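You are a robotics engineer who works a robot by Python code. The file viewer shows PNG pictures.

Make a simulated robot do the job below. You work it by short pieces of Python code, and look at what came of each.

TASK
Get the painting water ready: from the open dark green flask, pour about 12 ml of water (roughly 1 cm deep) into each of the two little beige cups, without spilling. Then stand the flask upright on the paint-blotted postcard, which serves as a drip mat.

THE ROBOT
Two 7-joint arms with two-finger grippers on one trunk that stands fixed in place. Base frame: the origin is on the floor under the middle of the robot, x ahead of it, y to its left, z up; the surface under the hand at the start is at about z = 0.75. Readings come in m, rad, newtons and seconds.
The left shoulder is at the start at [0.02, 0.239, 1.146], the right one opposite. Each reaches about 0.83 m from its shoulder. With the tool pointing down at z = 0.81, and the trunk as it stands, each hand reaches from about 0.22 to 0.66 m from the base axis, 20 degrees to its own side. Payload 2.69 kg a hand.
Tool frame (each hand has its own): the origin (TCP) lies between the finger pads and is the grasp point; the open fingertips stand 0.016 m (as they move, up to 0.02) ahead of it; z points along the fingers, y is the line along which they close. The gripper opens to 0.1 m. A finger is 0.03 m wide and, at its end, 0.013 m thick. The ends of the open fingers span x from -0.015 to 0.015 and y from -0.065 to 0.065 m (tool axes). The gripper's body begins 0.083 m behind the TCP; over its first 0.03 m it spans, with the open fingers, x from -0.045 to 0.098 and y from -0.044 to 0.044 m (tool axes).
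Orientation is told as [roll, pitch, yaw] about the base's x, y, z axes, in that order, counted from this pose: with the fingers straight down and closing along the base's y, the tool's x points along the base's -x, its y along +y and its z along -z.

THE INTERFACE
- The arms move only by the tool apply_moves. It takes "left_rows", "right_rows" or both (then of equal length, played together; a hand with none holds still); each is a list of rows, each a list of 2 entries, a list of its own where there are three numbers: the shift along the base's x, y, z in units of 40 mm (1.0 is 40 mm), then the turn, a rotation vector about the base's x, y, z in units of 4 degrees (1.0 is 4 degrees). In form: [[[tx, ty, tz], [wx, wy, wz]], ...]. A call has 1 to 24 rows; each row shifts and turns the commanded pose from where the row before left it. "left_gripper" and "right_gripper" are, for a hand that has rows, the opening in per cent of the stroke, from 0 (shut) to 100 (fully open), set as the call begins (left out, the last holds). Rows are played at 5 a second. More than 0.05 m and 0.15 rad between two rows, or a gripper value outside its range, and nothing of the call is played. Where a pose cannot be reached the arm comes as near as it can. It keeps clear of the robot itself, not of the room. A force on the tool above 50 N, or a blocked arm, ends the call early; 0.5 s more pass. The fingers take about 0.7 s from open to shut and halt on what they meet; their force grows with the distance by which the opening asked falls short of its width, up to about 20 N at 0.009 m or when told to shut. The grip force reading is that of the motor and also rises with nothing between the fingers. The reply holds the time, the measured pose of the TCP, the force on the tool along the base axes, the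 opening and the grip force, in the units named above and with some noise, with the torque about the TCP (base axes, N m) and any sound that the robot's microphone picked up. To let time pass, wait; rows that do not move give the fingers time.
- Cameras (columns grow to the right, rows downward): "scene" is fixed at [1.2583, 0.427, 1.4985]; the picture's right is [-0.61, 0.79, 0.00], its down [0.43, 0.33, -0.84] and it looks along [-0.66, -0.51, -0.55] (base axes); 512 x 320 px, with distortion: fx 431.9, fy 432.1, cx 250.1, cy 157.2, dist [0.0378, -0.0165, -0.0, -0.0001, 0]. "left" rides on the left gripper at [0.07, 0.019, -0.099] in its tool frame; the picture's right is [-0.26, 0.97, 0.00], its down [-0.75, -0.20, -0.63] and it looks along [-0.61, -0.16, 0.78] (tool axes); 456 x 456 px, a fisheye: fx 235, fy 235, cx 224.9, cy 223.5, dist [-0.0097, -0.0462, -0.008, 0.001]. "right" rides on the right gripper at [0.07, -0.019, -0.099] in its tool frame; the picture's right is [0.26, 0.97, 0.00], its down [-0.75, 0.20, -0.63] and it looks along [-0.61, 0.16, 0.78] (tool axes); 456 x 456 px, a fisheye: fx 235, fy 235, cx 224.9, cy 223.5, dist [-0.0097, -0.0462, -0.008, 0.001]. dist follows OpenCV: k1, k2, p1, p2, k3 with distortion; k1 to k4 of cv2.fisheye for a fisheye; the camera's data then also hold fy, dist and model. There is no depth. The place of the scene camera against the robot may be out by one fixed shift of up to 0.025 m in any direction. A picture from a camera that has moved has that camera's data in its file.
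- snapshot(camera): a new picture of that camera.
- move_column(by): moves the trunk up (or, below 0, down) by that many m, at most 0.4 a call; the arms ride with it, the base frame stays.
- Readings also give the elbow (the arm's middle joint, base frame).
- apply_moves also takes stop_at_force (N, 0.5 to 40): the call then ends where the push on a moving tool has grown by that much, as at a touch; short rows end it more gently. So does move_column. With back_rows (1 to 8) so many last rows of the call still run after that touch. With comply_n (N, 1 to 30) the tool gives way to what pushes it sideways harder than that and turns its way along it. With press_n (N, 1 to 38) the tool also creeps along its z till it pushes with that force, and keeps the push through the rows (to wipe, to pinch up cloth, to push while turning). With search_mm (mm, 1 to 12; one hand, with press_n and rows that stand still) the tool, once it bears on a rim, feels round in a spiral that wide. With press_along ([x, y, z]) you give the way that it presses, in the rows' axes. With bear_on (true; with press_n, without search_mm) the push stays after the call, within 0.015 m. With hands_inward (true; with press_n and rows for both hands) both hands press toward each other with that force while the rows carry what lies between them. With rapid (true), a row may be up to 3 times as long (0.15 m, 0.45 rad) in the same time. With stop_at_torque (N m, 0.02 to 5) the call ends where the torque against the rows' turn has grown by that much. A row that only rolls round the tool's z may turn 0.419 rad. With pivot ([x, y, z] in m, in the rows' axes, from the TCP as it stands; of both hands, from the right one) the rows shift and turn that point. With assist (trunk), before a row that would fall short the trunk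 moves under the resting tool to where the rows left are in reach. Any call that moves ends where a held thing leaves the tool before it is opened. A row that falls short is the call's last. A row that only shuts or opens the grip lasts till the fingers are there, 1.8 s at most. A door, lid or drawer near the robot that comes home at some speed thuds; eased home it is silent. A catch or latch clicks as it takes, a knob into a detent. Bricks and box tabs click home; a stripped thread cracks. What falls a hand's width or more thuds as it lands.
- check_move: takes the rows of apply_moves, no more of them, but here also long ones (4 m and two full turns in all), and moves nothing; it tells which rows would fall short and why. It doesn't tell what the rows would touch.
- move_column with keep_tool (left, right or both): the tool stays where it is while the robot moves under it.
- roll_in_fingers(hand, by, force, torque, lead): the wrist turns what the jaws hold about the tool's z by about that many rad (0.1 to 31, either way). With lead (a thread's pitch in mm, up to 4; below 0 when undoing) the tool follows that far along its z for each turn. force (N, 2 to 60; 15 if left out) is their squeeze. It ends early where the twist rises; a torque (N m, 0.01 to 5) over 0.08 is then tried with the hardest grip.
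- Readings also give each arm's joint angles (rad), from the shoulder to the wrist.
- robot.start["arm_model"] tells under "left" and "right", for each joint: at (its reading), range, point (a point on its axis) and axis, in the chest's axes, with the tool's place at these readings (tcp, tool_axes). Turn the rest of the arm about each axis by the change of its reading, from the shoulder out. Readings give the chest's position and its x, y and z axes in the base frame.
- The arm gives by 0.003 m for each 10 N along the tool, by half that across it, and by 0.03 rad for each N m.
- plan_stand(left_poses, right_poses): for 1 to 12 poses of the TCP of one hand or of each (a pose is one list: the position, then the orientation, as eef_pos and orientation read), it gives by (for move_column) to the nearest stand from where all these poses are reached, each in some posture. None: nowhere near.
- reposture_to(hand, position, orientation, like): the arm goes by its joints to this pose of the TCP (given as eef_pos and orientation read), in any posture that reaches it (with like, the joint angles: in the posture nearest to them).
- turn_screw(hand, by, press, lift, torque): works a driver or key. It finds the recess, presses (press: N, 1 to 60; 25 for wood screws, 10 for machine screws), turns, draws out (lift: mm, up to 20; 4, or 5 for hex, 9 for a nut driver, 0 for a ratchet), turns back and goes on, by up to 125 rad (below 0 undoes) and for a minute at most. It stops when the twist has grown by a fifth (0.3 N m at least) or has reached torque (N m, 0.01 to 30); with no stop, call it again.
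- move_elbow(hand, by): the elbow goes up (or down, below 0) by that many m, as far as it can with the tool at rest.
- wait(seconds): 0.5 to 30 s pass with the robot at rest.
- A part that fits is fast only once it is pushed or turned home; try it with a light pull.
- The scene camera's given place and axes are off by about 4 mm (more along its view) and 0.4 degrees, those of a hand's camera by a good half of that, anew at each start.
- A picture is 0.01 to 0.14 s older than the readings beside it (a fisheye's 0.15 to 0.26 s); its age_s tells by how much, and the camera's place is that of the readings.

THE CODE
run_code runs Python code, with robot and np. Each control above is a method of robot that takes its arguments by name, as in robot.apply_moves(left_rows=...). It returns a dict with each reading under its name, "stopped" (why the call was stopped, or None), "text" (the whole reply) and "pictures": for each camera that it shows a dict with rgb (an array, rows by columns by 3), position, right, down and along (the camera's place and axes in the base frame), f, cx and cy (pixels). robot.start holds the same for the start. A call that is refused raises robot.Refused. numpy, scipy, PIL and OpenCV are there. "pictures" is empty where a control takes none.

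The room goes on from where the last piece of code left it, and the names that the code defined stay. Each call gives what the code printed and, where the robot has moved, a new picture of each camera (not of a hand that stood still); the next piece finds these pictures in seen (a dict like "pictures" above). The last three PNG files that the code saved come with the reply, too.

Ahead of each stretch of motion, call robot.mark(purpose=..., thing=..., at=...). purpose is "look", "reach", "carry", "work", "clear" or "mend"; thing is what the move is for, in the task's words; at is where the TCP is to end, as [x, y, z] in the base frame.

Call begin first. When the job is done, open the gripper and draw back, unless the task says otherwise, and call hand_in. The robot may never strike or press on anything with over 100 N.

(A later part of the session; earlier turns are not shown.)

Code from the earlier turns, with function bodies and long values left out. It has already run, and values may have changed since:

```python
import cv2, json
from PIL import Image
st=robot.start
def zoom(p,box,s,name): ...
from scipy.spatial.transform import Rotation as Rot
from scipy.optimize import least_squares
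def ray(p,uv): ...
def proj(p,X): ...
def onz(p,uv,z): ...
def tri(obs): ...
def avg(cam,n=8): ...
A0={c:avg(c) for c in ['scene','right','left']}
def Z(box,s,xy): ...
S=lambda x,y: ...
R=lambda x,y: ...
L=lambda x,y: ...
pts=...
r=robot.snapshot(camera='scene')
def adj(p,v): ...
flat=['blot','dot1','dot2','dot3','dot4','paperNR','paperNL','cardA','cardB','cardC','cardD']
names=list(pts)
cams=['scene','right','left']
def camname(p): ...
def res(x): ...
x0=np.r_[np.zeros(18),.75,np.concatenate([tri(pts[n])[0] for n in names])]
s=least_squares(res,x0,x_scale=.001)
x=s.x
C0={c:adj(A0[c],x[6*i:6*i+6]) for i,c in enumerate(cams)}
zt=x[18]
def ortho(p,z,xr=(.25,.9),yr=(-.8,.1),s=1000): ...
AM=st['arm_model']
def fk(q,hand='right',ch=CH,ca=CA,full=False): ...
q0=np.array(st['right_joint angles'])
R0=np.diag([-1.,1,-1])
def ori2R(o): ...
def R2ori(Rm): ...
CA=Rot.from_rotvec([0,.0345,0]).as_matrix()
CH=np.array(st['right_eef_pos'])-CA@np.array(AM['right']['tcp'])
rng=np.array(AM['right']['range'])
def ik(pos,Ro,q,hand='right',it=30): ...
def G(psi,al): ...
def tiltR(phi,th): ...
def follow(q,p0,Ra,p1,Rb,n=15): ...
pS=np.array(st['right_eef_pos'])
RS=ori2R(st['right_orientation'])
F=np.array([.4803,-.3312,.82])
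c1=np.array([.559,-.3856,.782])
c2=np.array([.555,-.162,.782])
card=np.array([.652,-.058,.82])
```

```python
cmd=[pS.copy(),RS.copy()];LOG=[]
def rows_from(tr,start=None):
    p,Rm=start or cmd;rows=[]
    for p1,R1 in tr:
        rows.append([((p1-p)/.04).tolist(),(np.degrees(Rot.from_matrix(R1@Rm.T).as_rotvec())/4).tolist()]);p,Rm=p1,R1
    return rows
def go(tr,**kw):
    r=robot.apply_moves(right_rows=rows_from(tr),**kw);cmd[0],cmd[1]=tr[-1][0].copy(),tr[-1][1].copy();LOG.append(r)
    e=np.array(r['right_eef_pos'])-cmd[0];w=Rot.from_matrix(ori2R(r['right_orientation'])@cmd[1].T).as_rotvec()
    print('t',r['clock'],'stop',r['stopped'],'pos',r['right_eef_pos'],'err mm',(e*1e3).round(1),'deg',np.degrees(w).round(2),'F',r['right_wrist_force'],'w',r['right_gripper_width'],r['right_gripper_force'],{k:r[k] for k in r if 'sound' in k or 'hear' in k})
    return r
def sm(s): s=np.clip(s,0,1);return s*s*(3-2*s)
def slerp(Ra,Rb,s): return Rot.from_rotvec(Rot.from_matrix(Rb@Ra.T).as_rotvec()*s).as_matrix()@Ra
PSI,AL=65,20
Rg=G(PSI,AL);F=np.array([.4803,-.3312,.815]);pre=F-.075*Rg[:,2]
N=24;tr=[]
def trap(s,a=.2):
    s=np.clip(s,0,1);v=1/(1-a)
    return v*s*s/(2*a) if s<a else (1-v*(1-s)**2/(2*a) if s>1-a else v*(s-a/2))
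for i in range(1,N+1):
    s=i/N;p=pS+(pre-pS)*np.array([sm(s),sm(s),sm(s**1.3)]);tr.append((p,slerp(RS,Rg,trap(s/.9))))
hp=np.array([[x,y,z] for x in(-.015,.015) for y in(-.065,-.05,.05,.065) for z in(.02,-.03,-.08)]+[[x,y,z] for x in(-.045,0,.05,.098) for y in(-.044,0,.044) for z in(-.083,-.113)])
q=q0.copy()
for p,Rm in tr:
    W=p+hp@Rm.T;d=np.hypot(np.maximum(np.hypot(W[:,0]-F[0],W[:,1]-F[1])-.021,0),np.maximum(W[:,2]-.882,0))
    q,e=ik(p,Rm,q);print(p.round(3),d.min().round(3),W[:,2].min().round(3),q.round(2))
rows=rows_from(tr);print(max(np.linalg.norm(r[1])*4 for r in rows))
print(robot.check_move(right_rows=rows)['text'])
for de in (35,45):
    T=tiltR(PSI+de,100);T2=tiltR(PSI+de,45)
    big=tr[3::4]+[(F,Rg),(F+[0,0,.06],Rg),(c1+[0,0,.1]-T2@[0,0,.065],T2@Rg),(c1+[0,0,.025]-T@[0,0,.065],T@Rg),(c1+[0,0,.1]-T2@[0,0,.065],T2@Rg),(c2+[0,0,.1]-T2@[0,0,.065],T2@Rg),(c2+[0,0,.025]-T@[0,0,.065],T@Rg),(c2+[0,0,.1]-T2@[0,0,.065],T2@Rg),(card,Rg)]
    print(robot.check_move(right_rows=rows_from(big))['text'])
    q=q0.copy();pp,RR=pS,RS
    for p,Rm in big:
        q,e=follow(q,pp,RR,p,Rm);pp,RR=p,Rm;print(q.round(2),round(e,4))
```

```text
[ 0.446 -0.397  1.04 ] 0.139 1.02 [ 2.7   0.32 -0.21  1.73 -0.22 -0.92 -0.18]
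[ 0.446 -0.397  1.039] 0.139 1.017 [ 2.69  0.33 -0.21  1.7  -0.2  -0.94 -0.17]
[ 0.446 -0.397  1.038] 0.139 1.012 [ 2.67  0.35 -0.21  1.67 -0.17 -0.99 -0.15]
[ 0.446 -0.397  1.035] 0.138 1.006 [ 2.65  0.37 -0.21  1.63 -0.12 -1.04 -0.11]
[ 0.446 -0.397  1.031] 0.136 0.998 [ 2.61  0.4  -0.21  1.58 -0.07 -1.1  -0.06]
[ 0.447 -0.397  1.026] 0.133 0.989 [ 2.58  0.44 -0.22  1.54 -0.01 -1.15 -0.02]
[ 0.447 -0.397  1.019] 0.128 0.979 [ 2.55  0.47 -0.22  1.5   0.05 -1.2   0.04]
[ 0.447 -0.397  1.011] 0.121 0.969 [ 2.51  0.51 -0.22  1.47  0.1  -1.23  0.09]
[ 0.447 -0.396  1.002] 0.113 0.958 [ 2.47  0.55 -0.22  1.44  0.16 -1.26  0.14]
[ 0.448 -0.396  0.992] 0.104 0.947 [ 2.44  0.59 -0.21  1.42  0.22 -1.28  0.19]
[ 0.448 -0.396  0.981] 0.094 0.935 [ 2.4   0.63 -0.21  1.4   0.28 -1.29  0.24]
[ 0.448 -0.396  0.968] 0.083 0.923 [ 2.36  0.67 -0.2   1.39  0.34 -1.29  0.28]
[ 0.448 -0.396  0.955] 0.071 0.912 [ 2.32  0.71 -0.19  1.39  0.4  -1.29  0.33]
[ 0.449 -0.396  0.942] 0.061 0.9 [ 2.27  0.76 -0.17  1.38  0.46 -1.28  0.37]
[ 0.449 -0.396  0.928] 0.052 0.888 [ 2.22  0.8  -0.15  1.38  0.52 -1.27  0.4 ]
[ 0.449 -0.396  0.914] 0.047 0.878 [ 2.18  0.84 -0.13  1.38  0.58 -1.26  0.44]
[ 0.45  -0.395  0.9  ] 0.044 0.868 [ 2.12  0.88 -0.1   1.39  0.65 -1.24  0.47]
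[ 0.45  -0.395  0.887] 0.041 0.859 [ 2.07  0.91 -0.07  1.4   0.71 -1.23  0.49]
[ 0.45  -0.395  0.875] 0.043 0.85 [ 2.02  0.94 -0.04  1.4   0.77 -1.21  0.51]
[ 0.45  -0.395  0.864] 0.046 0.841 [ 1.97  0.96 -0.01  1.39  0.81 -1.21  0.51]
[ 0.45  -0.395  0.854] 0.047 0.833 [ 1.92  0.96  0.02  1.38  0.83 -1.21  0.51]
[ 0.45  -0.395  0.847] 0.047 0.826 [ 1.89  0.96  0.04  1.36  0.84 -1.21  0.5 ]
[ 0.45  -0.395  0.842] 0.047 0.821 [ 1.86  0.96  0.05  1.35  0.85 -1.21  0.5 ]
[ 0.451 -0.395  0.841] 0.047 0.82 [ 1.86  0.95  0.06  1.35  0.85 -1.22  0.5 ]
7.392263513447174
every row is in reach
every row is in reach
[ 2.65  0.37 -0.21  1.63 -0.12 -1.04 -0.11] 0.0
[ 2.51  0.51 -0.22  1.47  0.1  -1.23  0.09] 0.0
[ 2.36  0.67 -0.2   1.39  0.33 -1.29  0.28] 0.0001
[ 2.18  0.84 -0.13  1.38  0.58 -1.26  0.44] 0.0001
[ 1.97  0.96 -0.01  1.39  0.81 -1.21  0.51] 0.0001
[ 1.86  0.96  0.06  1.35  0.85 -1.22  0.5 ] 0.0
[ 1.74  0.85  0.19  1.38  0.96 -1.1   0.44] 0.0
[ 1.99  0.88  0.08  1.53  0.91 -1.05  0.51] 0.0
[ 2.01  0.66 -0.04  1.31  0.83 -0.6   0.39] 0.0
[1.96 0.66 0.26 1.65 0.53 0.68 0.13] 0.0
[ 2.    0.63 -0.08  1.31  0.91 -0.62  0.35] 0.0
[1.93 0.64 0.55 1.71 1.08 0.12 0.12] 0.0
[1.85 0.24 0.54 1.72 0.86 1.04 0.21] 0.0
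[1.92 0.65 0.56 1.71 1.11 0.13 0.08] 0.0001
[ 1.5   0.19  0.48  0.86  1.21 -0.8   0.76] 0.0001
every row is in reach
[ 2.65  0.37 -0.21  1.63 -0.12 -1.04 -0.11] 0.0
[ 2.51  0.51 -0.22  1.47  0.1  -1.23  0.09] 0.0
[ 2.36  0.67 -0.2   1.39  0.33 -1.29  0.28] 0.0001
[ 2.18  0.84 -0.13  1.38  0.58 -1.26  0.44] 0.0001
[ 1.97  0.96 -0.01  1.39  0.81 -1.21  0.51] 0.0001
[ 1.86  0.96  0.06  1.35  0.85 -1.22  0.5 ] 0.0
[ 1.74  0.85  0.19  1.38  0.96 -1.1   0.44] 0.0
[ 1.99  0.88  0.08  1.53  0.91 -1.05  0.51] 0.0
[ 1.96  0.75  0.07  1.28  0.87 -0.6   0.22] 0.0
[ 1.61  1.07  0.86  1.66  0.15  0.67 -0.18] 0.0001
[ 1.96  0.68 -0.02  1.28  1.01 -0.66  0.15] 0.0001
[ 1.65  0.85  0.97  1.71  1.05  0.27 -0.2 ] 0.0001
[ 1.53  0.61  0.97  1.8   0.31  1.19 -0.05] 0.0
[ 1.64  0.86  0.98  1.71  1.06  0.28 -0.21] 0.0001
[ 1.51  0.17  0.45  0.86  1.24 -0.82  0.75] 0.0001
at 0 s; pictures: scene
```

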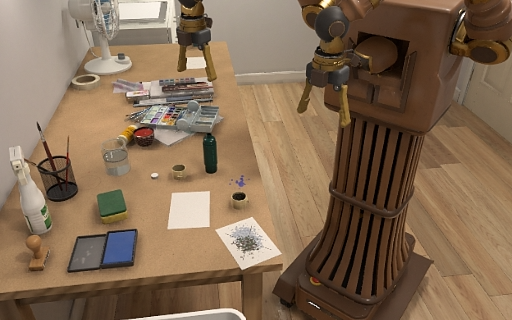

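```python
robot.mark(purpose='reach',thing='dark green flask',at=F.tolist())
r=go(tr);print(r['text'])
A1={c:avg(c) for c in ['right','scene']}
zoom(A1['right'],(0,0,456,456),2,'a.png')
```

```text
t 6.0 stop None pos [0.448, -0.3944, 0.8418] err mm [-2.5  0.7  1.1] deg [-0.09  0.04 -0.28] F [0.1, -0.5, 0.1] w 0.1003 0.1 {}
clock: 6.0
left_eef_pos: [0.4302, -0.0008, 1.0237]
left_orientation: [0.006, 0.001, 0.001]
left_wrist_force: [0.2, 0.3, -0.6]
left_wrist_torque: [0.02, -0.01, 0.01]
left_gripper_width: 0.0998
left_gripper_force: 0.1
left_joint angles: [2.538, -0.166, 0.611, 1.637, -0.286, -0.923, 0.771]
left_elbow: [0.22, 0.1701, 1.3886]
right_eef_pos: [0.448, -0.3944, 0.8418]
right_orientation: [0.0, 1.22, -2.012]
right_wrist_force: [0.1, -0.5, 0.1]
right_wrist_torque: [-0.02, -0.02, -0.01]
right_gripper_width: 0.1003
right_gripper_force: 0.1
right_joint angles: [1.869, 0.967, 0.058, 1.365, 0.84, -1.203, 0.497]
right_elbow: [0.2063, -0.5001, 1.1722]
right joints allow a turn about the tool's z of: [2.618, -3.84]
trunk travel left (down, up): [-0.373, 0.317]
chest position: [0.0204, -0.0007, 1.1452]
chest axes: [[0.9999, 0.0002, -0.0172], [-0.0002, 1.0, 0.0001], [0.0172, -0.0001, 0.9999]]
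at 6 s; pictures: scene, right, a.png
```

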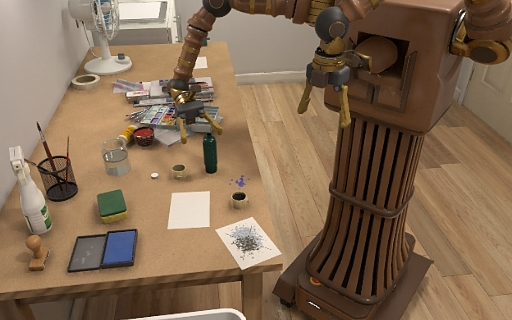

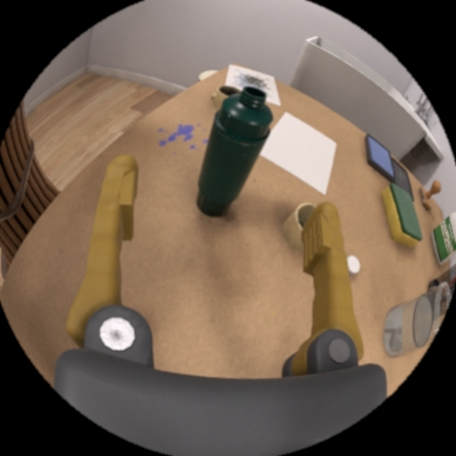

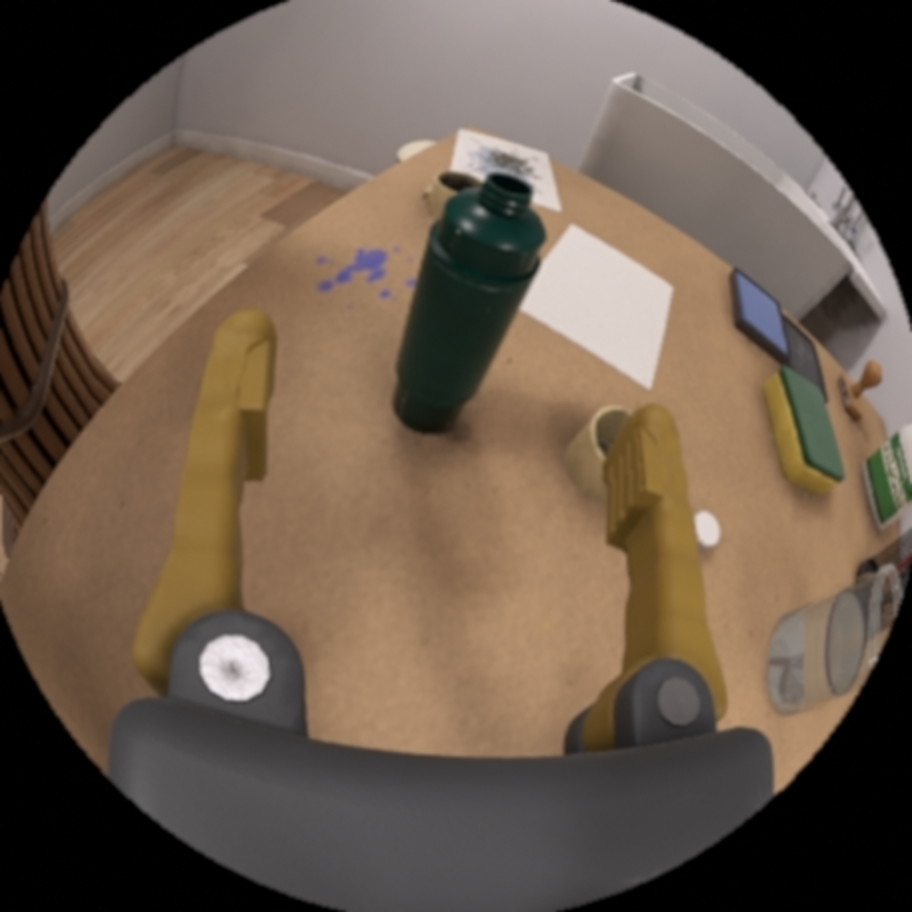

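```python
def zoomg(p,box,s,name,g=1.,pts=None,gain=1.):
    x0,y0,x1,y1=box;a=p.get('rgbf',p['rgb'].astype(float))[y0:y1,x0:x1]
    a=cv2.resize(a,None,fx=s,fy=s,interpolation=cv2.INTER_CUBIC);a=(255*np.clip(gain*a/255,0,1)**g).astype(np.uint8).copy()
    for c,P in (pts or []):
        for u,v in P: cv2.circle(a,(int(round((u-x0+.5)*s-.5)),int(round((v-y0+.5)*s-.5))),1,c,-1)
    if name: Image.fromarray(a).save(name)
    return a
zoomg(A1['right'],(180,75,290,225),7,'a.png',.6)
zoomg(A1['right'],(150,55,370,205),5,'b.png',1)
print(A1['right']['position'],A1['right']['along'])
```

```text
[ 0.404  -0.4488  0.9426] [ 0.3673  0.4026 -0.8385]
at 6 s; pictures: a.png, b.png
```

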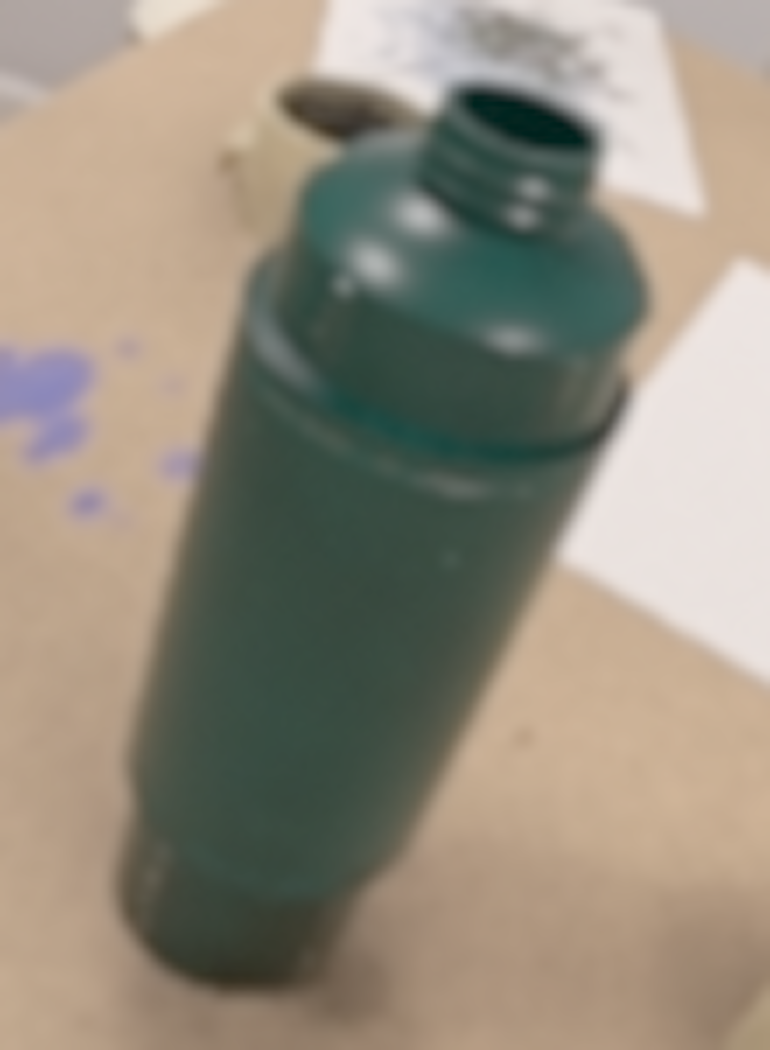

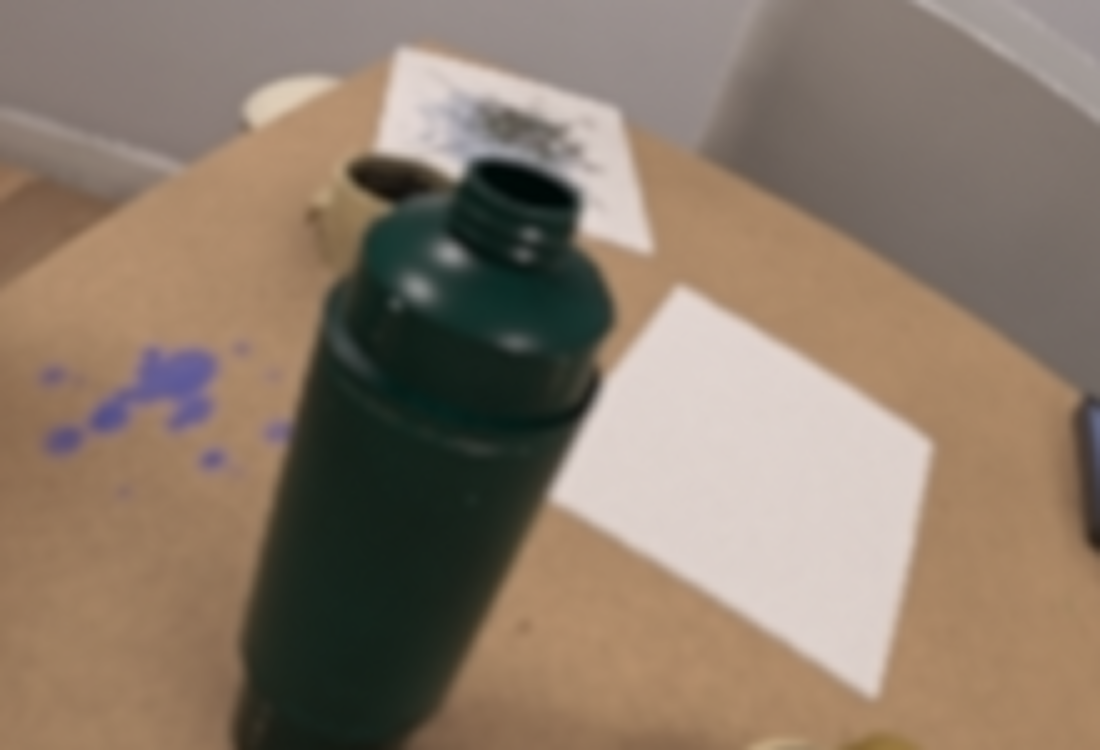

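```python
V={'s0':('scene',A0['scene']),'r0':('right',A0['right']),'l0':('left',A0['left']),'r1':('right',A1['right'])}
OBS={n:[({'scene':'s0','right':'r0','left':'l0'}[camname(p)],uv) for p,uv in o] for n,o in pts.items()}
for n,xy in {'dot1':(212,460),'dot2':(277,432),'dot3':(52,377),'dot4':(63,441),'paperNR':(680,283),'paperNL':(936,442),'cardB':(397,45),'cardC':(618,107),'cardD':(655,254),'mouth':(523,184)}.items(): OBS[n].append(('r1',Z((150,55),5,xy)))
OBS['paperFL']=[('s0',Z((130,110),6,(252,498))),('r0',Z((160,100),5,(334,521))),('r1',Z((150,55),5,(878,701)))]
OBS['cap'].append(('r1',Z((0,0),2,(708,529))))
flat.append('paperFL')
def adjc(p,v,u=np.zeros(6)):
    M=np.c_[p['right'],p['down'],p['along']];return adj(p,np.r_[M@v[:3],M@v[3:]]+u)
def BA():
    global CAL,CV,zt,XP
    names=list(OBS);vs=list(V);nv=len(vs);o=19+6*nv
    def cam(x): return {k:adjc(V[k][1],x[6*cams.index(V[k][0]):][:6],x[19+6*i:25+6*i]) for i,k in enumerate(vs)}
    def res(x):
        C=cam(x)
        r=[x[0:3]/.012,x[3:6]/.005,x[6:9]/.002,x[9:12]/.004,x[12:15]/.002,x[15:18]/.004,[(x[18]-.75)/.005],x[19:o]/np.tile([.0003]*3+[.001]*3,nv)]
        for j,n in enumerate(names):
            X=x[o+3*j:o+3+3*j]
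            for k,uv in OBS[n]: r.append((proj(C[k],X)[0]-uv)/(.3 if n in flat else .6))
            if n in flat:r.append([(X[2]-x[18])/.0003])
        return np.concatenate(r)
    x0=np.r_[np.zeros(18),.75,np.zeros(6*nv),np.concatenate([tri([(V[k][1],uv) for k,uv in OBS[n]])[0] for n in names])]
    s=least_squares(res,x0,x_scale=.001);x=s.x
    CAL={c:x[6*i:6*i+6] for i,c in enumerate(cams)};CV=cam(x);zt=x[18];XP={n:x[o+3*j:o+3+3*j] for j,n in enumerate(names)}
    print(x[:18].reshape(3,6).round(4),zt,s.cost,len(s.fun)-len(x))
    for n in names:print(n,XP[n].round(4),[(k,(proj(CV[k],XP[n])[0]-uv).round(1).tolist()) for k,uv in OBS[n]])
BA()
# silhouette rays -> radius/height about the axis
Ls=[(447,100),(424,150),(345,148),(303,190),(287,240),(250,272),(236,330),(213,410),(190,510),(165,610),(146,690),(131,760),(128,830),(116,885)]
Rs=[(600,135),(594,185),(625,235),(649,295),(633,355),(632,398),(602,460),(558,550),(510,645),(465,735),(430,805),(398,860),(357,900),(325,955)]
def rz(p,uv,c):
    d=ray(p,uv);o=p['position'];t=((c[:2]-o[:2])@d[:2])/(d[:2]@d[:2]);X=o+t*d;return np.linalg.norm(X[:2]-c[:2])*1e3,(X[2]-zt)*1e3
for a,b in zip(Ls,Rs):print(np.round(rz(CV['r1'],Z((180,75),7,a),XP['mouth']),1),np.round(rz(CV['r1'],Z((180,75),7,b),XP['mouth']),1))
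print(onz(CV['r1'],Z((180,75),7,(205,985)),zt+.001))
```

```text
[[-0.0085 -0.0071  0.0076 -0.0011 -0.0003  0.0021]
 [-0.0018 -0.0013  0.0008 -0.0044  0.0002  0.0008]
 [-0.0006 -0.0002  0.0007 -0.0013 -0.0012  0.0019]] 0.7549750005677124 14.021693920528774 74
blot [ 0.4797 -0.2181  0.755 ] [('s0', [0.2, 0.2]), ('r0', [0.0, -0.0]), ('l0', [-0.1, 0.2])]
dot1 [ 0.4808 -0.2519  0.7551] [('s0', [0.1, -0.1]), ('r0', [-0.0, -0.0]), ('l0', [0.1, -0.3]), ('r1', [0.2, 0.1])]
dot2 [ 0.4993 -0.2436  0.755 ] [('s0', [0.1, 0.0]), ('r0', [-0.0, 0.1]), ('l0', [-0.0, -0.0]), ('r1', [-0.0, 0.0])]
dot3 [ 0.4486 -0.2147  0.755 ] [('s0', [-0.2, 0.0]), ('r0', [-0.1, -0.3]), ('l0', [0.1, -0.3]), ('r1', [0.2, -0.2])]
dot4 [ 0.447  -0.2398  0.7549] [('s0', [-0.1, -0.1]), ('r0', [0.1, -0.3]), ('l0', [0.2, 0.4]), ('r1', [-0.1, -0.1])]
cap [ 0.607  -0.4412  0.7633] [('s0', [0.2, -0.3]), ('r0', [-0.5, 0.3]), ('l0', [0.2, 0.4]), ('r1', [-0.5, -0.1])]
paperNR [ 0.6689 -0.1686  0.755 ] [('s0', [-0.1, -0.1]), ('r0', [0.2, 0.1]), ('l0', [0.1, 0.1]), ('r1', [-0.1, 0.1])]
paperNL [ 0.7402 -0.2467  0.755 ] [('s0', [-0.1, 0.1]), ('r0', [-0.1, 0.0]), ('l0', [-0.0, -0.1]), ('r1', [-0.1, -0.1])]
cardA [ 0.5741 -0.1059  0.755 ] [('s0', [0.1, 0.1]), ('l0', [-0.1, 0.0])]
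cardB [0.6343 0.0277 0.7548] [('s0', [0.1, -0.1]), ('r0', [0.2, 0.2]), ('l0', [-0.1, 0.1]), ('r1', [-0.0, -0.0])]
cardC [ 0.7305 -0.0148  0.755 ] [('s0', [-0.0, 0.1]), ('l0', [0.0, -0.2]), ('r1', [0.1, 0.0])]
cardD [ 0.6689 -0.1501  0.7549] [('s0', [0.0, -0.2]), ('l0', [0.1, 0.2]), ('r1', [-0.1, 0.1])]
mouth [ 0.4802 -0.3333  0.8796] [('s0', [0.0, 0.6]), ('r0', [-0.1, 0.2]), ('l0', [-0.5, -0.2]), ('r1', [-0.0, -0.1])]
cup1 [ 0.5586 -0.3872  0.7837] [('s0', [0.2, 0.1]), ('r0', [-0.1, 0.3]), ('l0', [-0.2, -0.2])]
cup2 [ 0.5552 -0.1644  0.7832] [('s0', [0.1, 0.1]), ('l0', [-0.1, 0.1])]
paperFL [ 0.63  -0.346  0.755] [('s0', [-0.0, -0.0]), ('r0', [0.1, 0.1]), ('r1', [-0.0, 0.1])]
[  6.7 123.8] [  6.9 125.9]
[  7.1 118. ] [  8.1 120.8]
[ 13.9 116.1] [ 12.5 117.4]
[ 16.4 110.6] [ 16.7 112.8]
[ 16.5 104.6] [ 17.8 106. ]
[ 19.1 100.2] [ 19.5 101.7]
[18.9 93. ] [19.5 93.4]
[19.  82.4] [19.6 80.5]
[18.7 68.1] [19.5 65.5]
[18.6 52.1] [19.4 49.6]
[18.5 37.9] [19.3 35.8]
[18.2 24.2] [18.8 23.4]
[16.4  9.4] [16.2 11.7]
[16.2 -3.7] [15.4 -3.1]
[ 0.47165877 -0.34680944  0.755975  ]
at 6 s; pictures: none, as the robot has not moved
```

```python
F=np.array([.4805,-.3335,.815]);off=np.array(r['right_eef_pos'])-cmd[0]
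tg=F-off*.8
p0=cmd[0].copy()
robot.mark(purpose='reach',thing='dark green flask',at=F.tolist())
r=go([(p0+(tg-p0)*sm(i/8),Rg) for i in range(1,9)])
e=np.array(r['right_eef_pos'])-F;print(Rg.T@e)
A2={c:avg(c) for c in ['right']};r2=r
if abs((Rg.T@e)[1])<.0025 and not r['stopped']:
    r=go([(tg,Rg)]*3,right_gripper=0)
    A3={c:avg(c) for c in ['right','scene']};r3=r
    zoom(A3['right'],(0,0,456,456),2,'b.png')
zoom(A2['right'],(0,0,456,456),2,'a.png')
```

```text
t 8.1 stop None pos [0.479, -0.333, 0.8143] err mm [-3.5  1.   0.2] deg [-0.09  0.04 -0.28] F [0.3, 0.2, -0.1] w 0.1003 0.1 {}
[-0.00071961 -0.00157077  0.00006954]
t 9.4 stop None pos [0.4791, -0.333, 0.8144] err mm [-3.4  1.   0.3] deg [0.17 0.2  0.08] F [0.1, -0.6, 1.5] w 0.0367 19.8 {}
at 9 s; pictures: scene, right, b.png, a.png
```

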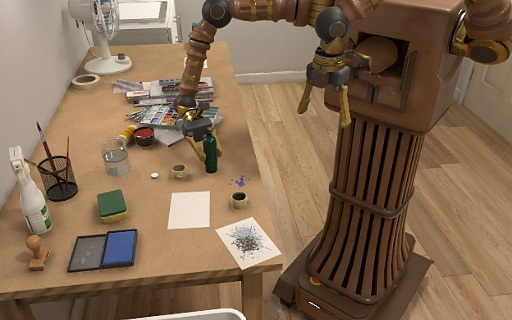

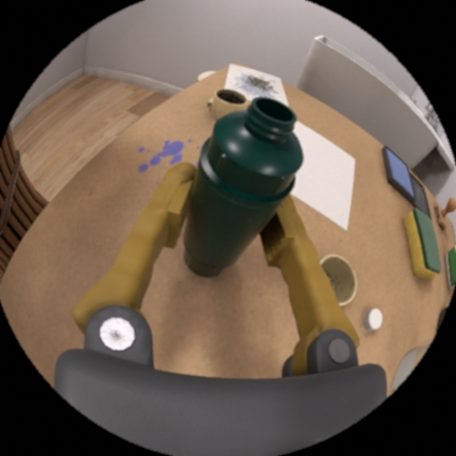

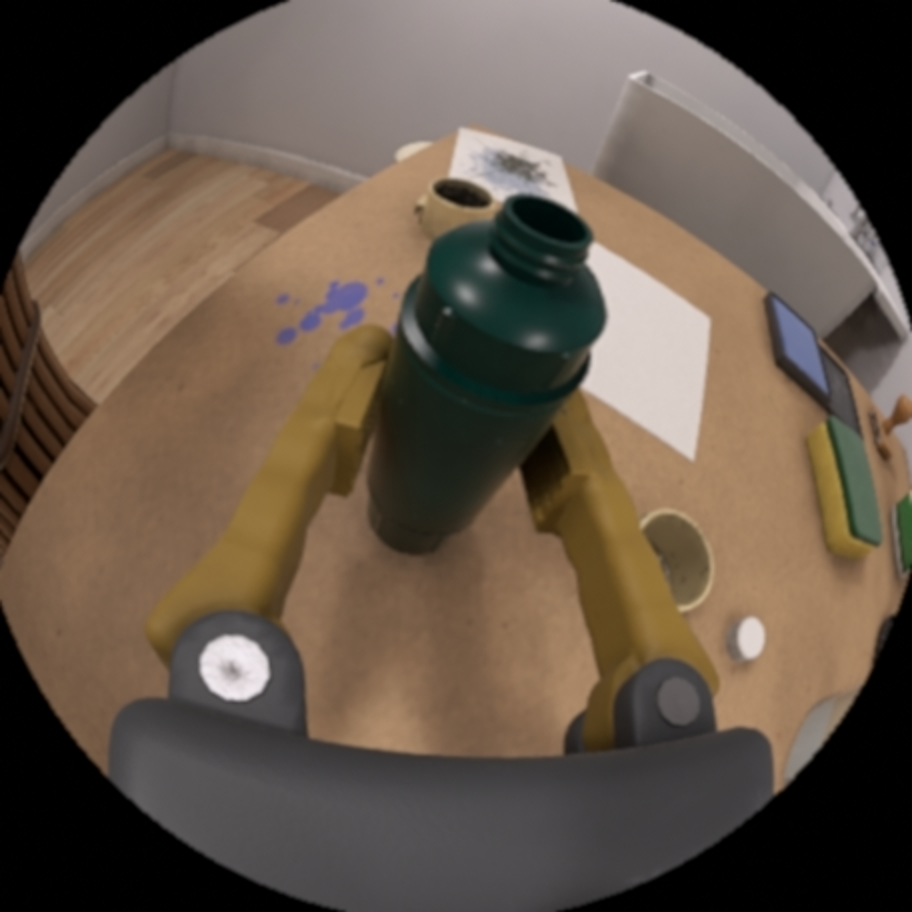

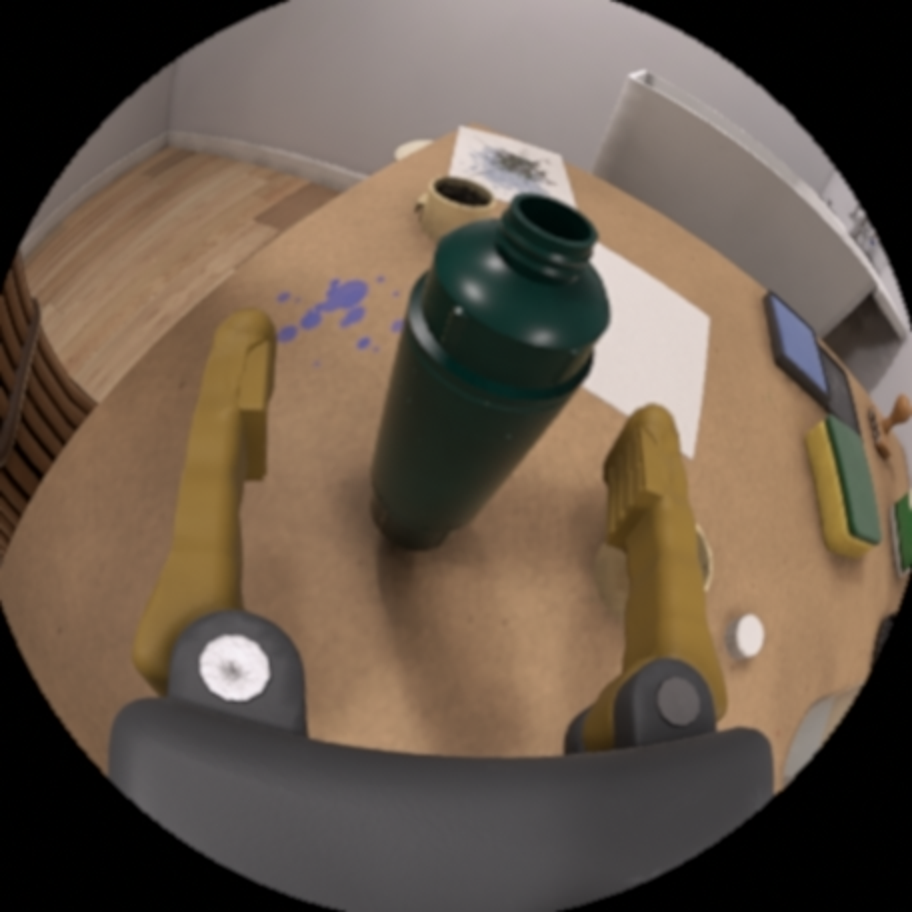

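```python
def cal(p,c='right'): return adjc(p,CAL[c])
def circ(c,rad,ax=(0,0,1),n=60):
    ax=np.array(ax,float);u=np.cross(ax,[.3,.9,.1]);u/=np.linalg.norm(u);v=np.cross(ax,u);t=np.linspace(0,2*np.pi,n,endpoint=False)
    return np.array(c)+rad*(np.cos(t)[:,None]*u+np.sin(t)[:,None]*v)
p3=cal(A3['right']);p2=cal(A2['right'])
red=(255,0,0);yel=(255,255,0);cy=(0,255,255)
zoomg(p3,(195,75,315,165),9,'a.png',.6,[(red,proj(p3,circ(XP['mouth'],.007))),(red,proj(p3,circ(XP['cup2'],.018)))])
zoomg(p3,(300,235,395,340),10,'b.png',1,[(red,proj(p3,circ(XP['cup1'],.018))),(red,proj(p3,XP['cap']))])
zoomg(p2,(195,75,315,165),9,'c.png',.6,[(red,proj(p2,circ(XP['mouth'],.007))),(red,proj(p2,circ(XP['cup2'],.018)))])
```

```text
at 9 s; pictures: a.png, b.png, c.png
```

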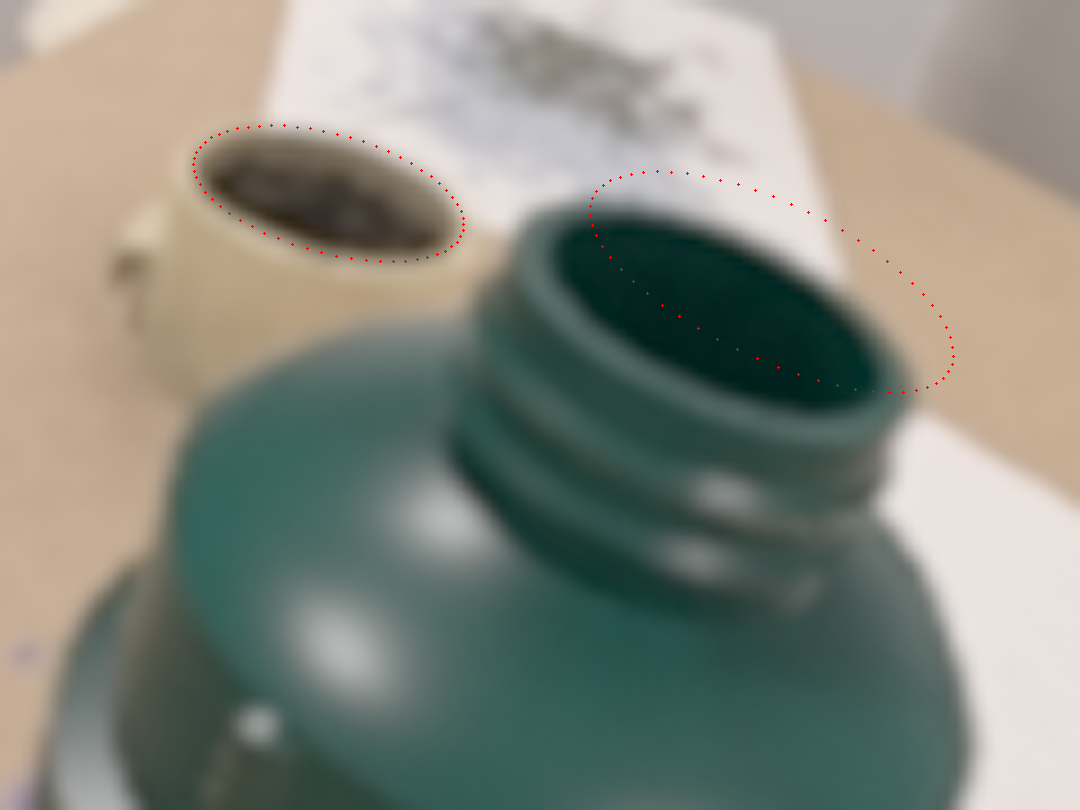

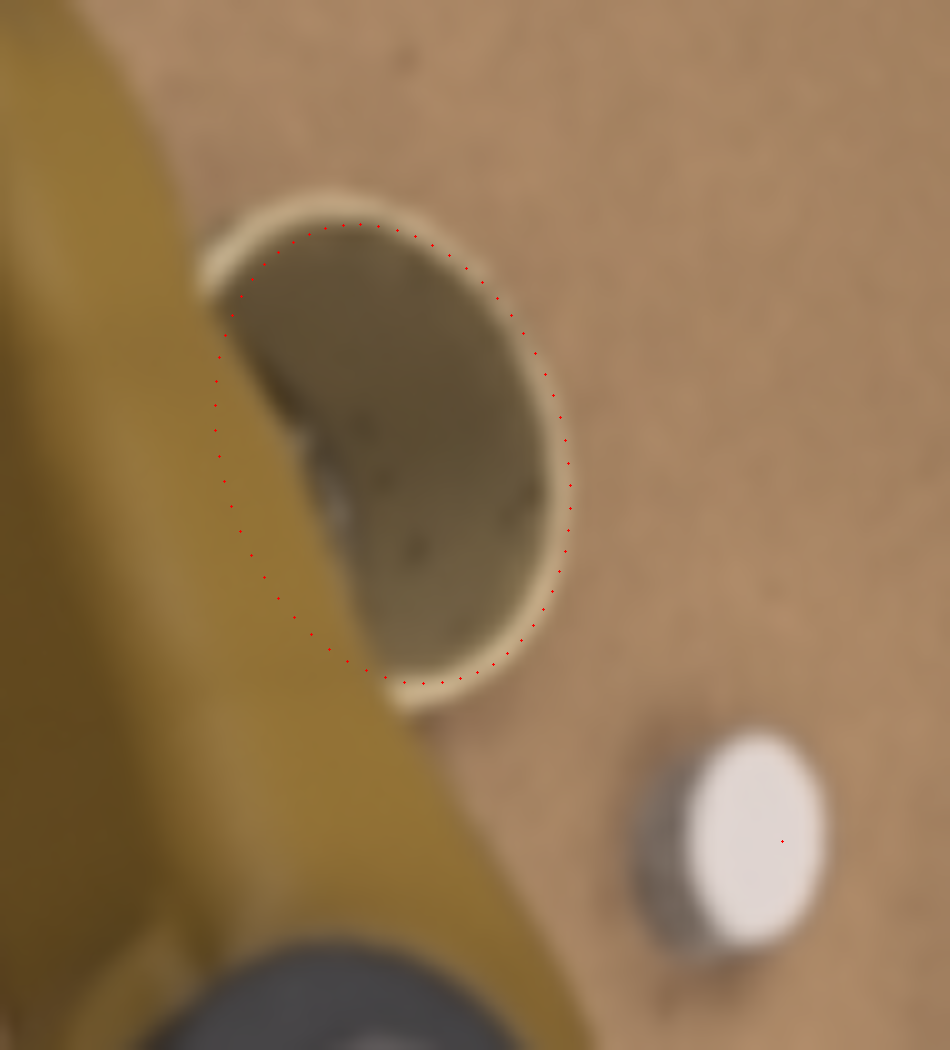

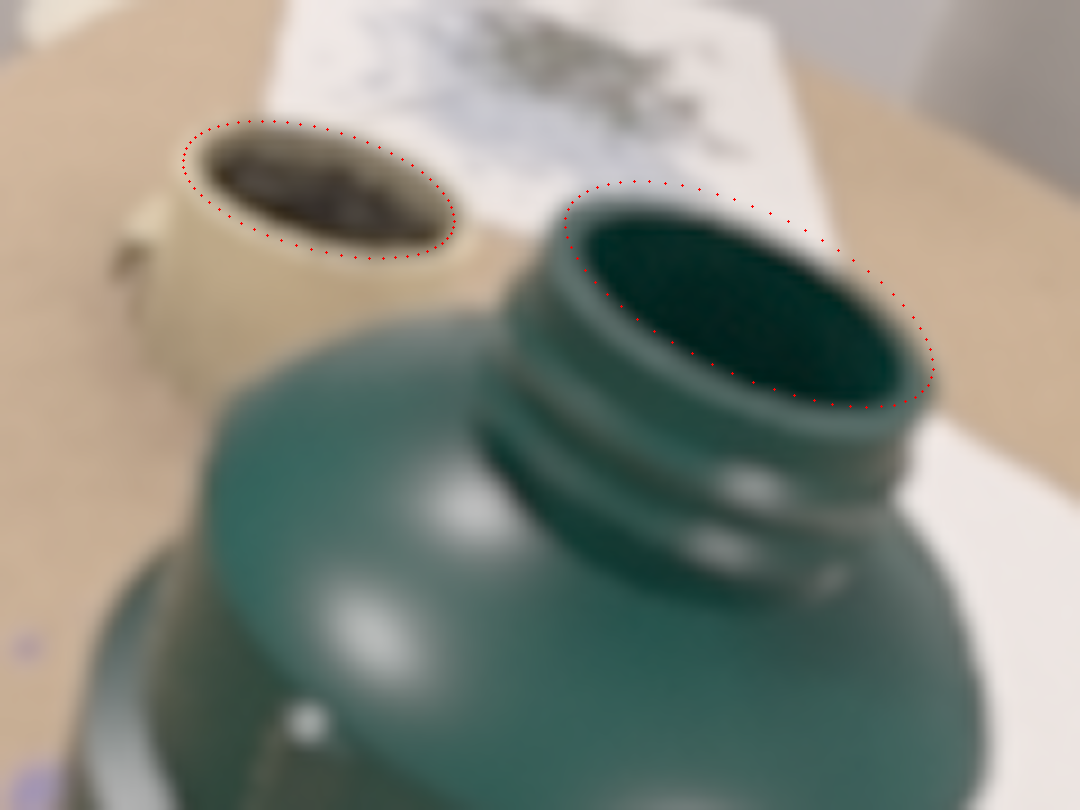

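```python
def pose(r): return np.array(r['right_eef_pos']),ori2R(r['right_orientation'])
pm,Rm=pose(r3)
M3=onz(p3,Z((195,75),9,(716,319)),.8792);print(M3, onz(p2,Z((195,75),9,(743,313)),.8792))
mT=Rm.T@(M3-pm);aT=Rg.T@np.array([0,0,1.]);print('mouth in tool',mT,aT)
# inner profile (mm): height, radius
prof=np.array([[2,14.8],[21,15],[24,17.3],[100,18],[102,15.8],[110,15.5],[115,11],[118,6.2],[124.5,6.2]])
def cloud(prof,h=.5):
    g=np.arange(-19,19,h)+h/2;zz=np.arange(prof[0,0],prof[-1,0],h)+h/2
    X,Zz=np.meshgrid(g,zz);rr=np.interp(Zz,prof[:,0],prof[:,1]);w=2*np.sqrt(np.maximum(rr**2-X**2,0))*h*h/1000
    return X,Zz,w
CX,CZ,CW=cloud(prof)
def held(th,head=0):
    t=np.radians(th);z=CZ*np.cos(t)-CX*np.sin(t);l=124.5*np.cos(t)-6.2*np.sin(t)+head
    return (CW*np.clip((l-z)/.5+.5,0,1)).sum()
print(CW.sum());print([(t,round(held(t),1)) for t in [30,40,45,50,55,60,63,66,69,72,74,76,78,80,81,82,83,84,85,86,87,88,89,90,91,92,93,94,96,98,100]])
oprof=np.array([[0,16],[22,16.3],[23,18.6],[60,19],[80,19.2],[90,19.3],[101,19.4],[102,17.2],[111,16.6],[117,12.5],[119,7.7],[124.5,7.4]])
def flaskpts(): return np.concatenate([circ(mT+aT*(h-124.5)/1e3,rr/1e3,aT,24) for h,rr in oprof])
hp=np.array([[x,s*y,z] for x in(-.015,.015) for s in(-1,1) for y,z in((.032,.02),(.038,-.02),(.05,-.07))]+[[x,y,z] for x in(-.045,0,.05,.098) for y in(-.044,0,.044) for z in(-.083,-.113)])
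PHI=PSI+40
def pourpose(c,th,hz,back=.007,phi=None):
    phi=PHI if phi is None else phi
    T=tiltR(phi,th)@Rot.from_euler('z',phi-PHI,degrees=True).as_matrix();Rt=T@Rg;d=np.array([np.cos(np.radians(phi)),np.sin(np.radians(phi)),0])
    lip=np.array([c[0],c[1],c[2]+hz])-back*d
    return lip-.0065*(tiltR(phi,th)@d)-Rt@mT,Rt
def clear(p,Rt):
    W=p+np.r_[hp,flaskpts()]@Rt.T;o=[W[:,2].min()-zt]
    for c,rad in((c1,.022),(c2,.022),(XP['cap'],.011)): o.append(np.hypot(np.maximum(np.linalg.norm(W[:,:2]-c[:2],axis=1)-rad,0),np.maximum(W[:,2]-c[2],0)).min())
    return np.round(np.array(o)*1e3,1)
c1=np.array([.558,-.3865,.7835]);c2=XP['cup2'].copy()
for th in [45,50,55,60,65,70,75,80,85,90,95,100]:
    for hz in np.arange(.01,.12,.001):
        if clear(*pourpose(c1,th,hz))[:2].min()>7:break
    p,Rt=pourpose(c1,th,hz);print(th,round(hz,3),clear(p,Rt),p.round(3),(p+Rt@[.07,-.019,-.099]-c1).round(3))
```

```text
[ 0.47602835 -0.33613515  0.8792    ] [ 0.4790805  -0.33459303  0.8792    ]
mouth in tool [ 0.05950398 -0.00175157 -0.02597138] [ 0.93969262  0.         -0.34202014]
102.35596758052418
[(30, np.float64(101.9)), (40, np.float64(101.1)), (45, np.float64(100.5)), (50, np.float64(99.4)), (55, np.float64(97.9)), (60, np.float64(95.9)), (63, np.float64(94.3)), (66, np.float64(92.3)), (69, np.float64(89.8)), (72, np.float64(86.4)), (74, np.float64(83.4)), (76, np.float64(79.7)), (78, np.float64(74.9)), (80, np.float64(68.9)), (81, np.float64(65.3)), (82, np.float64(61.4)), (83, np.float64(57.3)), (84, np.float64(53.1)), (85, np.float64(48.8)), (86, np.float64(44.4)), (87, np.float64(40.1)), (88, np.float64(35.8)), (89, np.float64(31.6)), (90, np.float64(27.5)), (91, np.float64(23.6)), (92, np.float64(19.8)), (93, np.float64(16.4)), (94, np.float64(13.3)), (96, np.float64(8.8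)), (98, np.float64(5.8)), (100, np.float64(4.0))]
45 0.074 [  7.8   9.2 216.6  20.6] [ 0.576 -0.44   0.815] [-0.049 -0.028  0.131]
50 0.066 [  7.2   7.9 216.   21. ] [ 0.577 -0.443  0.811] [-0.051 -0.023  0.123]
55 0.058 [  7.3  12.8 214.   22.9] [ 0.578 -0.446  0.808] [-0.052 -0.018  0.115]
60 0.049 [  7.1  18.  208.5  25.2] [ 0.579 -0.449  0.804] [-0.053 -0.014  0.106]
65 0.04 [  7.3  17.6 201.1  27.3] [ 0.579 -0.451  0.8  ] [-0.055 -0.009  0.096]
70 0.033 [  7.3  13.1 195.2  25.3] [ 0.58  -0.453  0.799] [-0.056 -0.004  0.087]
75 0.027 [  7.4   9.5 190.3  24.5] [ 0.58  -0.454  0.798] [-0.057  0.     0.08 ]
80 0.023 [  7.7   8.6 183.6  25.7] [ 0.58  -0.455  0.8  ] [-0.058  0.005  0.074]
85 0.019 [  8.3   7.8 177.2  27.1] [ 0.58  -0.455  0.801] [-0.059  0.009  0.067]
90 0.018 [ 12.1   7.9 172.2  27.6] [ 0.58  -0.455  0.806] [-0.06   0.013  0.063]
95 0.016 [ 15.3   7.1 165.   28.3] [ 0.58  -0.454  0.81 ] [-0.061  0.016  0.058]
100 0.015 [ 19.7   7.4 157.5  29.8] [ 0.58  -0.453  0.814] [-0.062  0.02   0.053]
at 9 s; pictures: none, as the robot has not moved
```

```python
for A,rr in((A0,st),(A1,LOG[0]),(A2,r2),(A3,r3)):
    pm,Rm=pose(rr)
    for p in (A['right'],rr['pictures']['right']):
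        print((Rm.T@(p['position']-pm)).round(4),(Rm.T@p['along']).round(4),(Rm.T@p['right']).round(4),p['position'].round(4),p['along'].round(4))
for i in range(3):
    p=robot.snapshot(camera='right')['pictures']['right'];print(p['position'],p['along'])
```

```text
[ 0.0694 -0.0189 -0.0991] [-0.609   0.1624  0.7763] [ 0.257   0.9665 -0.0005] [ 0.3765 -0.4163  1.1395] [ 0.6081  0.1646 -0.7766]
[ 0.0694 -0.0189 -0.0991] [-0.609   0.1624  0.7763] [ 0.257   0.9665 -0.0005] [ 0.3765 -0.4163  1.1395] [ 0.6081  0.1646 -0.7766]
Traceback (most recent call last):
  File "code13", line 4, in <module>
    for p in (A['right'],rr['pictures']['right']):
                         ~~~~~~~~~~~~~~^^^^^^^^^
KeyError: 'right'
at 9 s; pictures: none, as the robot has not moved
```

```python
for A,rr in((A0,st),(A1,LOG[0]),(A2,r2),(A3,r3)):
    pm,Rm=pose(rr);p=A['right']
    print((Rm.T@(p['position']-pm)).round(4),(Rm.T@p['along']).round(4),(Rm.T@p['right']).round(4),p['position'].round(4),p['along'].round(4))
for i in range(3):
    p=robot.snapshot(camera='right')['pictures']['right'];print(p['position'],p['along'])
print(r2['text']);print(r3['text'])
```

```text
[ 0.0694 -0.0189 -0.0991] [-0.609   0.1624  0.7763] [ 0.257   0.9665 -0.0005] [ 0.3765 -0.4163  1.1395] [ 0.6081  0.1646 -0.7766]
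[ 0.0713 -0.0166 -0.0985] [-0.6084  0.1602  0.7773] [0.2584 0.966  0.0031] [ 0.404  -0.4488  0.9426] [ 0.3673  0.4026 -0.8385]
[ 0.0697 -0.0165 -0.0979] [-0.6084  0.1612  0.7771] [0.2587 0.966  0.0021] [ 0.4351 -0.3874  0.9134] [ 0.3681  0.402  -0.8384]
[ 0.069  -0.0181 -0.0985] [-0.6076  0.1643  0.7771] [ 0.2573  0.9663 -0.0031] [ 0.434  -0.3882  0.9129] [ 0.3662  0.4071 -0.8368]
[ 0.434  -0.3882  0.9129] [ 0.3662  0.4071 -0.8368]
[ 0.434  -0.3882  0.9129] [ 0.3662  0.4071 -0.8368]
[ 0.434  -0.3882  0.9129] [ 0.3662  0.4071 -0.8368]
clock: 8.1
left_eef_pos: [0.4303, -0.0007, 1.0236]
left_orientation: [0.006, 0.001, 0.001]
left_wrist_force: [0.3, 1.1, -0.4]
left_wrist_torque: [0.0, -0.01, 0.01]
left_gripper_width: 0.0998
left_gripper_force: 0.1
left_joint angles: [2.538, -0.166, 0.611, 1.637, -0.286, -0.923, 0.771]
left_elbow: [0.22, 0.1701, 1.3886]
right_eef_pos: [0.479, -0.333, 0.8143]
right_orientation: [0.0, 1.22, -2.012]
right_wrist_force: [0.3, 0.2, -0.1]
right_wrist_torque: [-0.01, -0.01, -0.01]
right_gripper_width: 0.1003
right_gripper_force: 0.1
right_joint angles: [1.73, 0.857, 0.204, 1.368, 0.948, -1.093, 0.447]
right_elbow: [0.2397, -0.4789, 1.1526]
right joints allow a turn about the tool's z of: [2.618, -3.84]
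trunk travel left (down, up): [-0.373, 0.317]
chest position: [0.0205, -0.0007, 1.1452]
chest axes: [[0.9998, 0.0001, -0.0173], [-0.0001, 1.0, 0.0001], [0.0173, -0.0001, 0.9998]]
clock: 9.4
left_eef_pos: [0.4301, -0.0007, 1.0237]
left_orientation: [0.006, 0.001, 0.001]
left_wrist_force: [-0.5, 0.2, 0.4]
left_mean force: [0.08, -0.12, 0.0]
left_wrist_torque: [0.0, 0.01, -0.01]
left_gripper_width: 0.0998
left_gripper_force: 0.1
left_joint angles: [2.538, -0.166, 0.611, 1.637, -0.286, -0.923, 0.771]
left_elbow: [0.22, 0.1701, 1.3886]
right_eef_pos: [0.4791, -0.333, 0.8144]
right_orientation: [-0.013, 1.223, -2.018]
right_wrist_force: [0.1, -0.6, 1.5]
right_mean force: [-0.12, -0.02, 0.46]
right_wrist_torque: [-0.04, 0.04, -0.02]
right_gripper_width: 0.0367
right_gripper_force: 19.8
right_joint angles: [1.724, 0.855, 0.206, 1.363, 0.948, -1.101, 0.452]
right_elbow: [0.2355, -0.4792, 1.151]
right joints allow a turn about the tool's z of: [2.618, -3.84]
trunk travel left (down, up): [-0.373, 0.317]
chest position: [0.0204, -0.0006, 1.1452]
chest axes: [[0.9999, 0.0001, -0.0171], [-0.0001, 1.0, 0.0], [0.0171, 0.0, 0.9999]]
at 9 s; pictures: none, as the robot has not moved
```

```python
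al_=np.array([-.6084,.162,.777]);al_/=np.linalg.norm(al_);ri_=np.array([.258,.966,0]);ri_-=al_*(ri_@al_);ri_/=np.linalg.norm(ri_);do_=np.cross(al_,ri_)
def fromtcp(p,rr):
    pm,Rm=pose(rr);q=dict(p);q['position']=pm+Rm@[.07,-.0185,-.0987];q['right']=Rm@ri_;q['down']=Rm@do_;q['along']=Rm@al_;return q
zoomg(A2['right'],(125,55,395,245),4,'a.png')
zoomg(A2['right'],(160,130,320,290),6,'b.png',.6)
zoomg(A3['right'],(160,130,320,290),6,'c.png',.6)
```

```text
at 9 s; pictures: a.png, b.png, c.png
```

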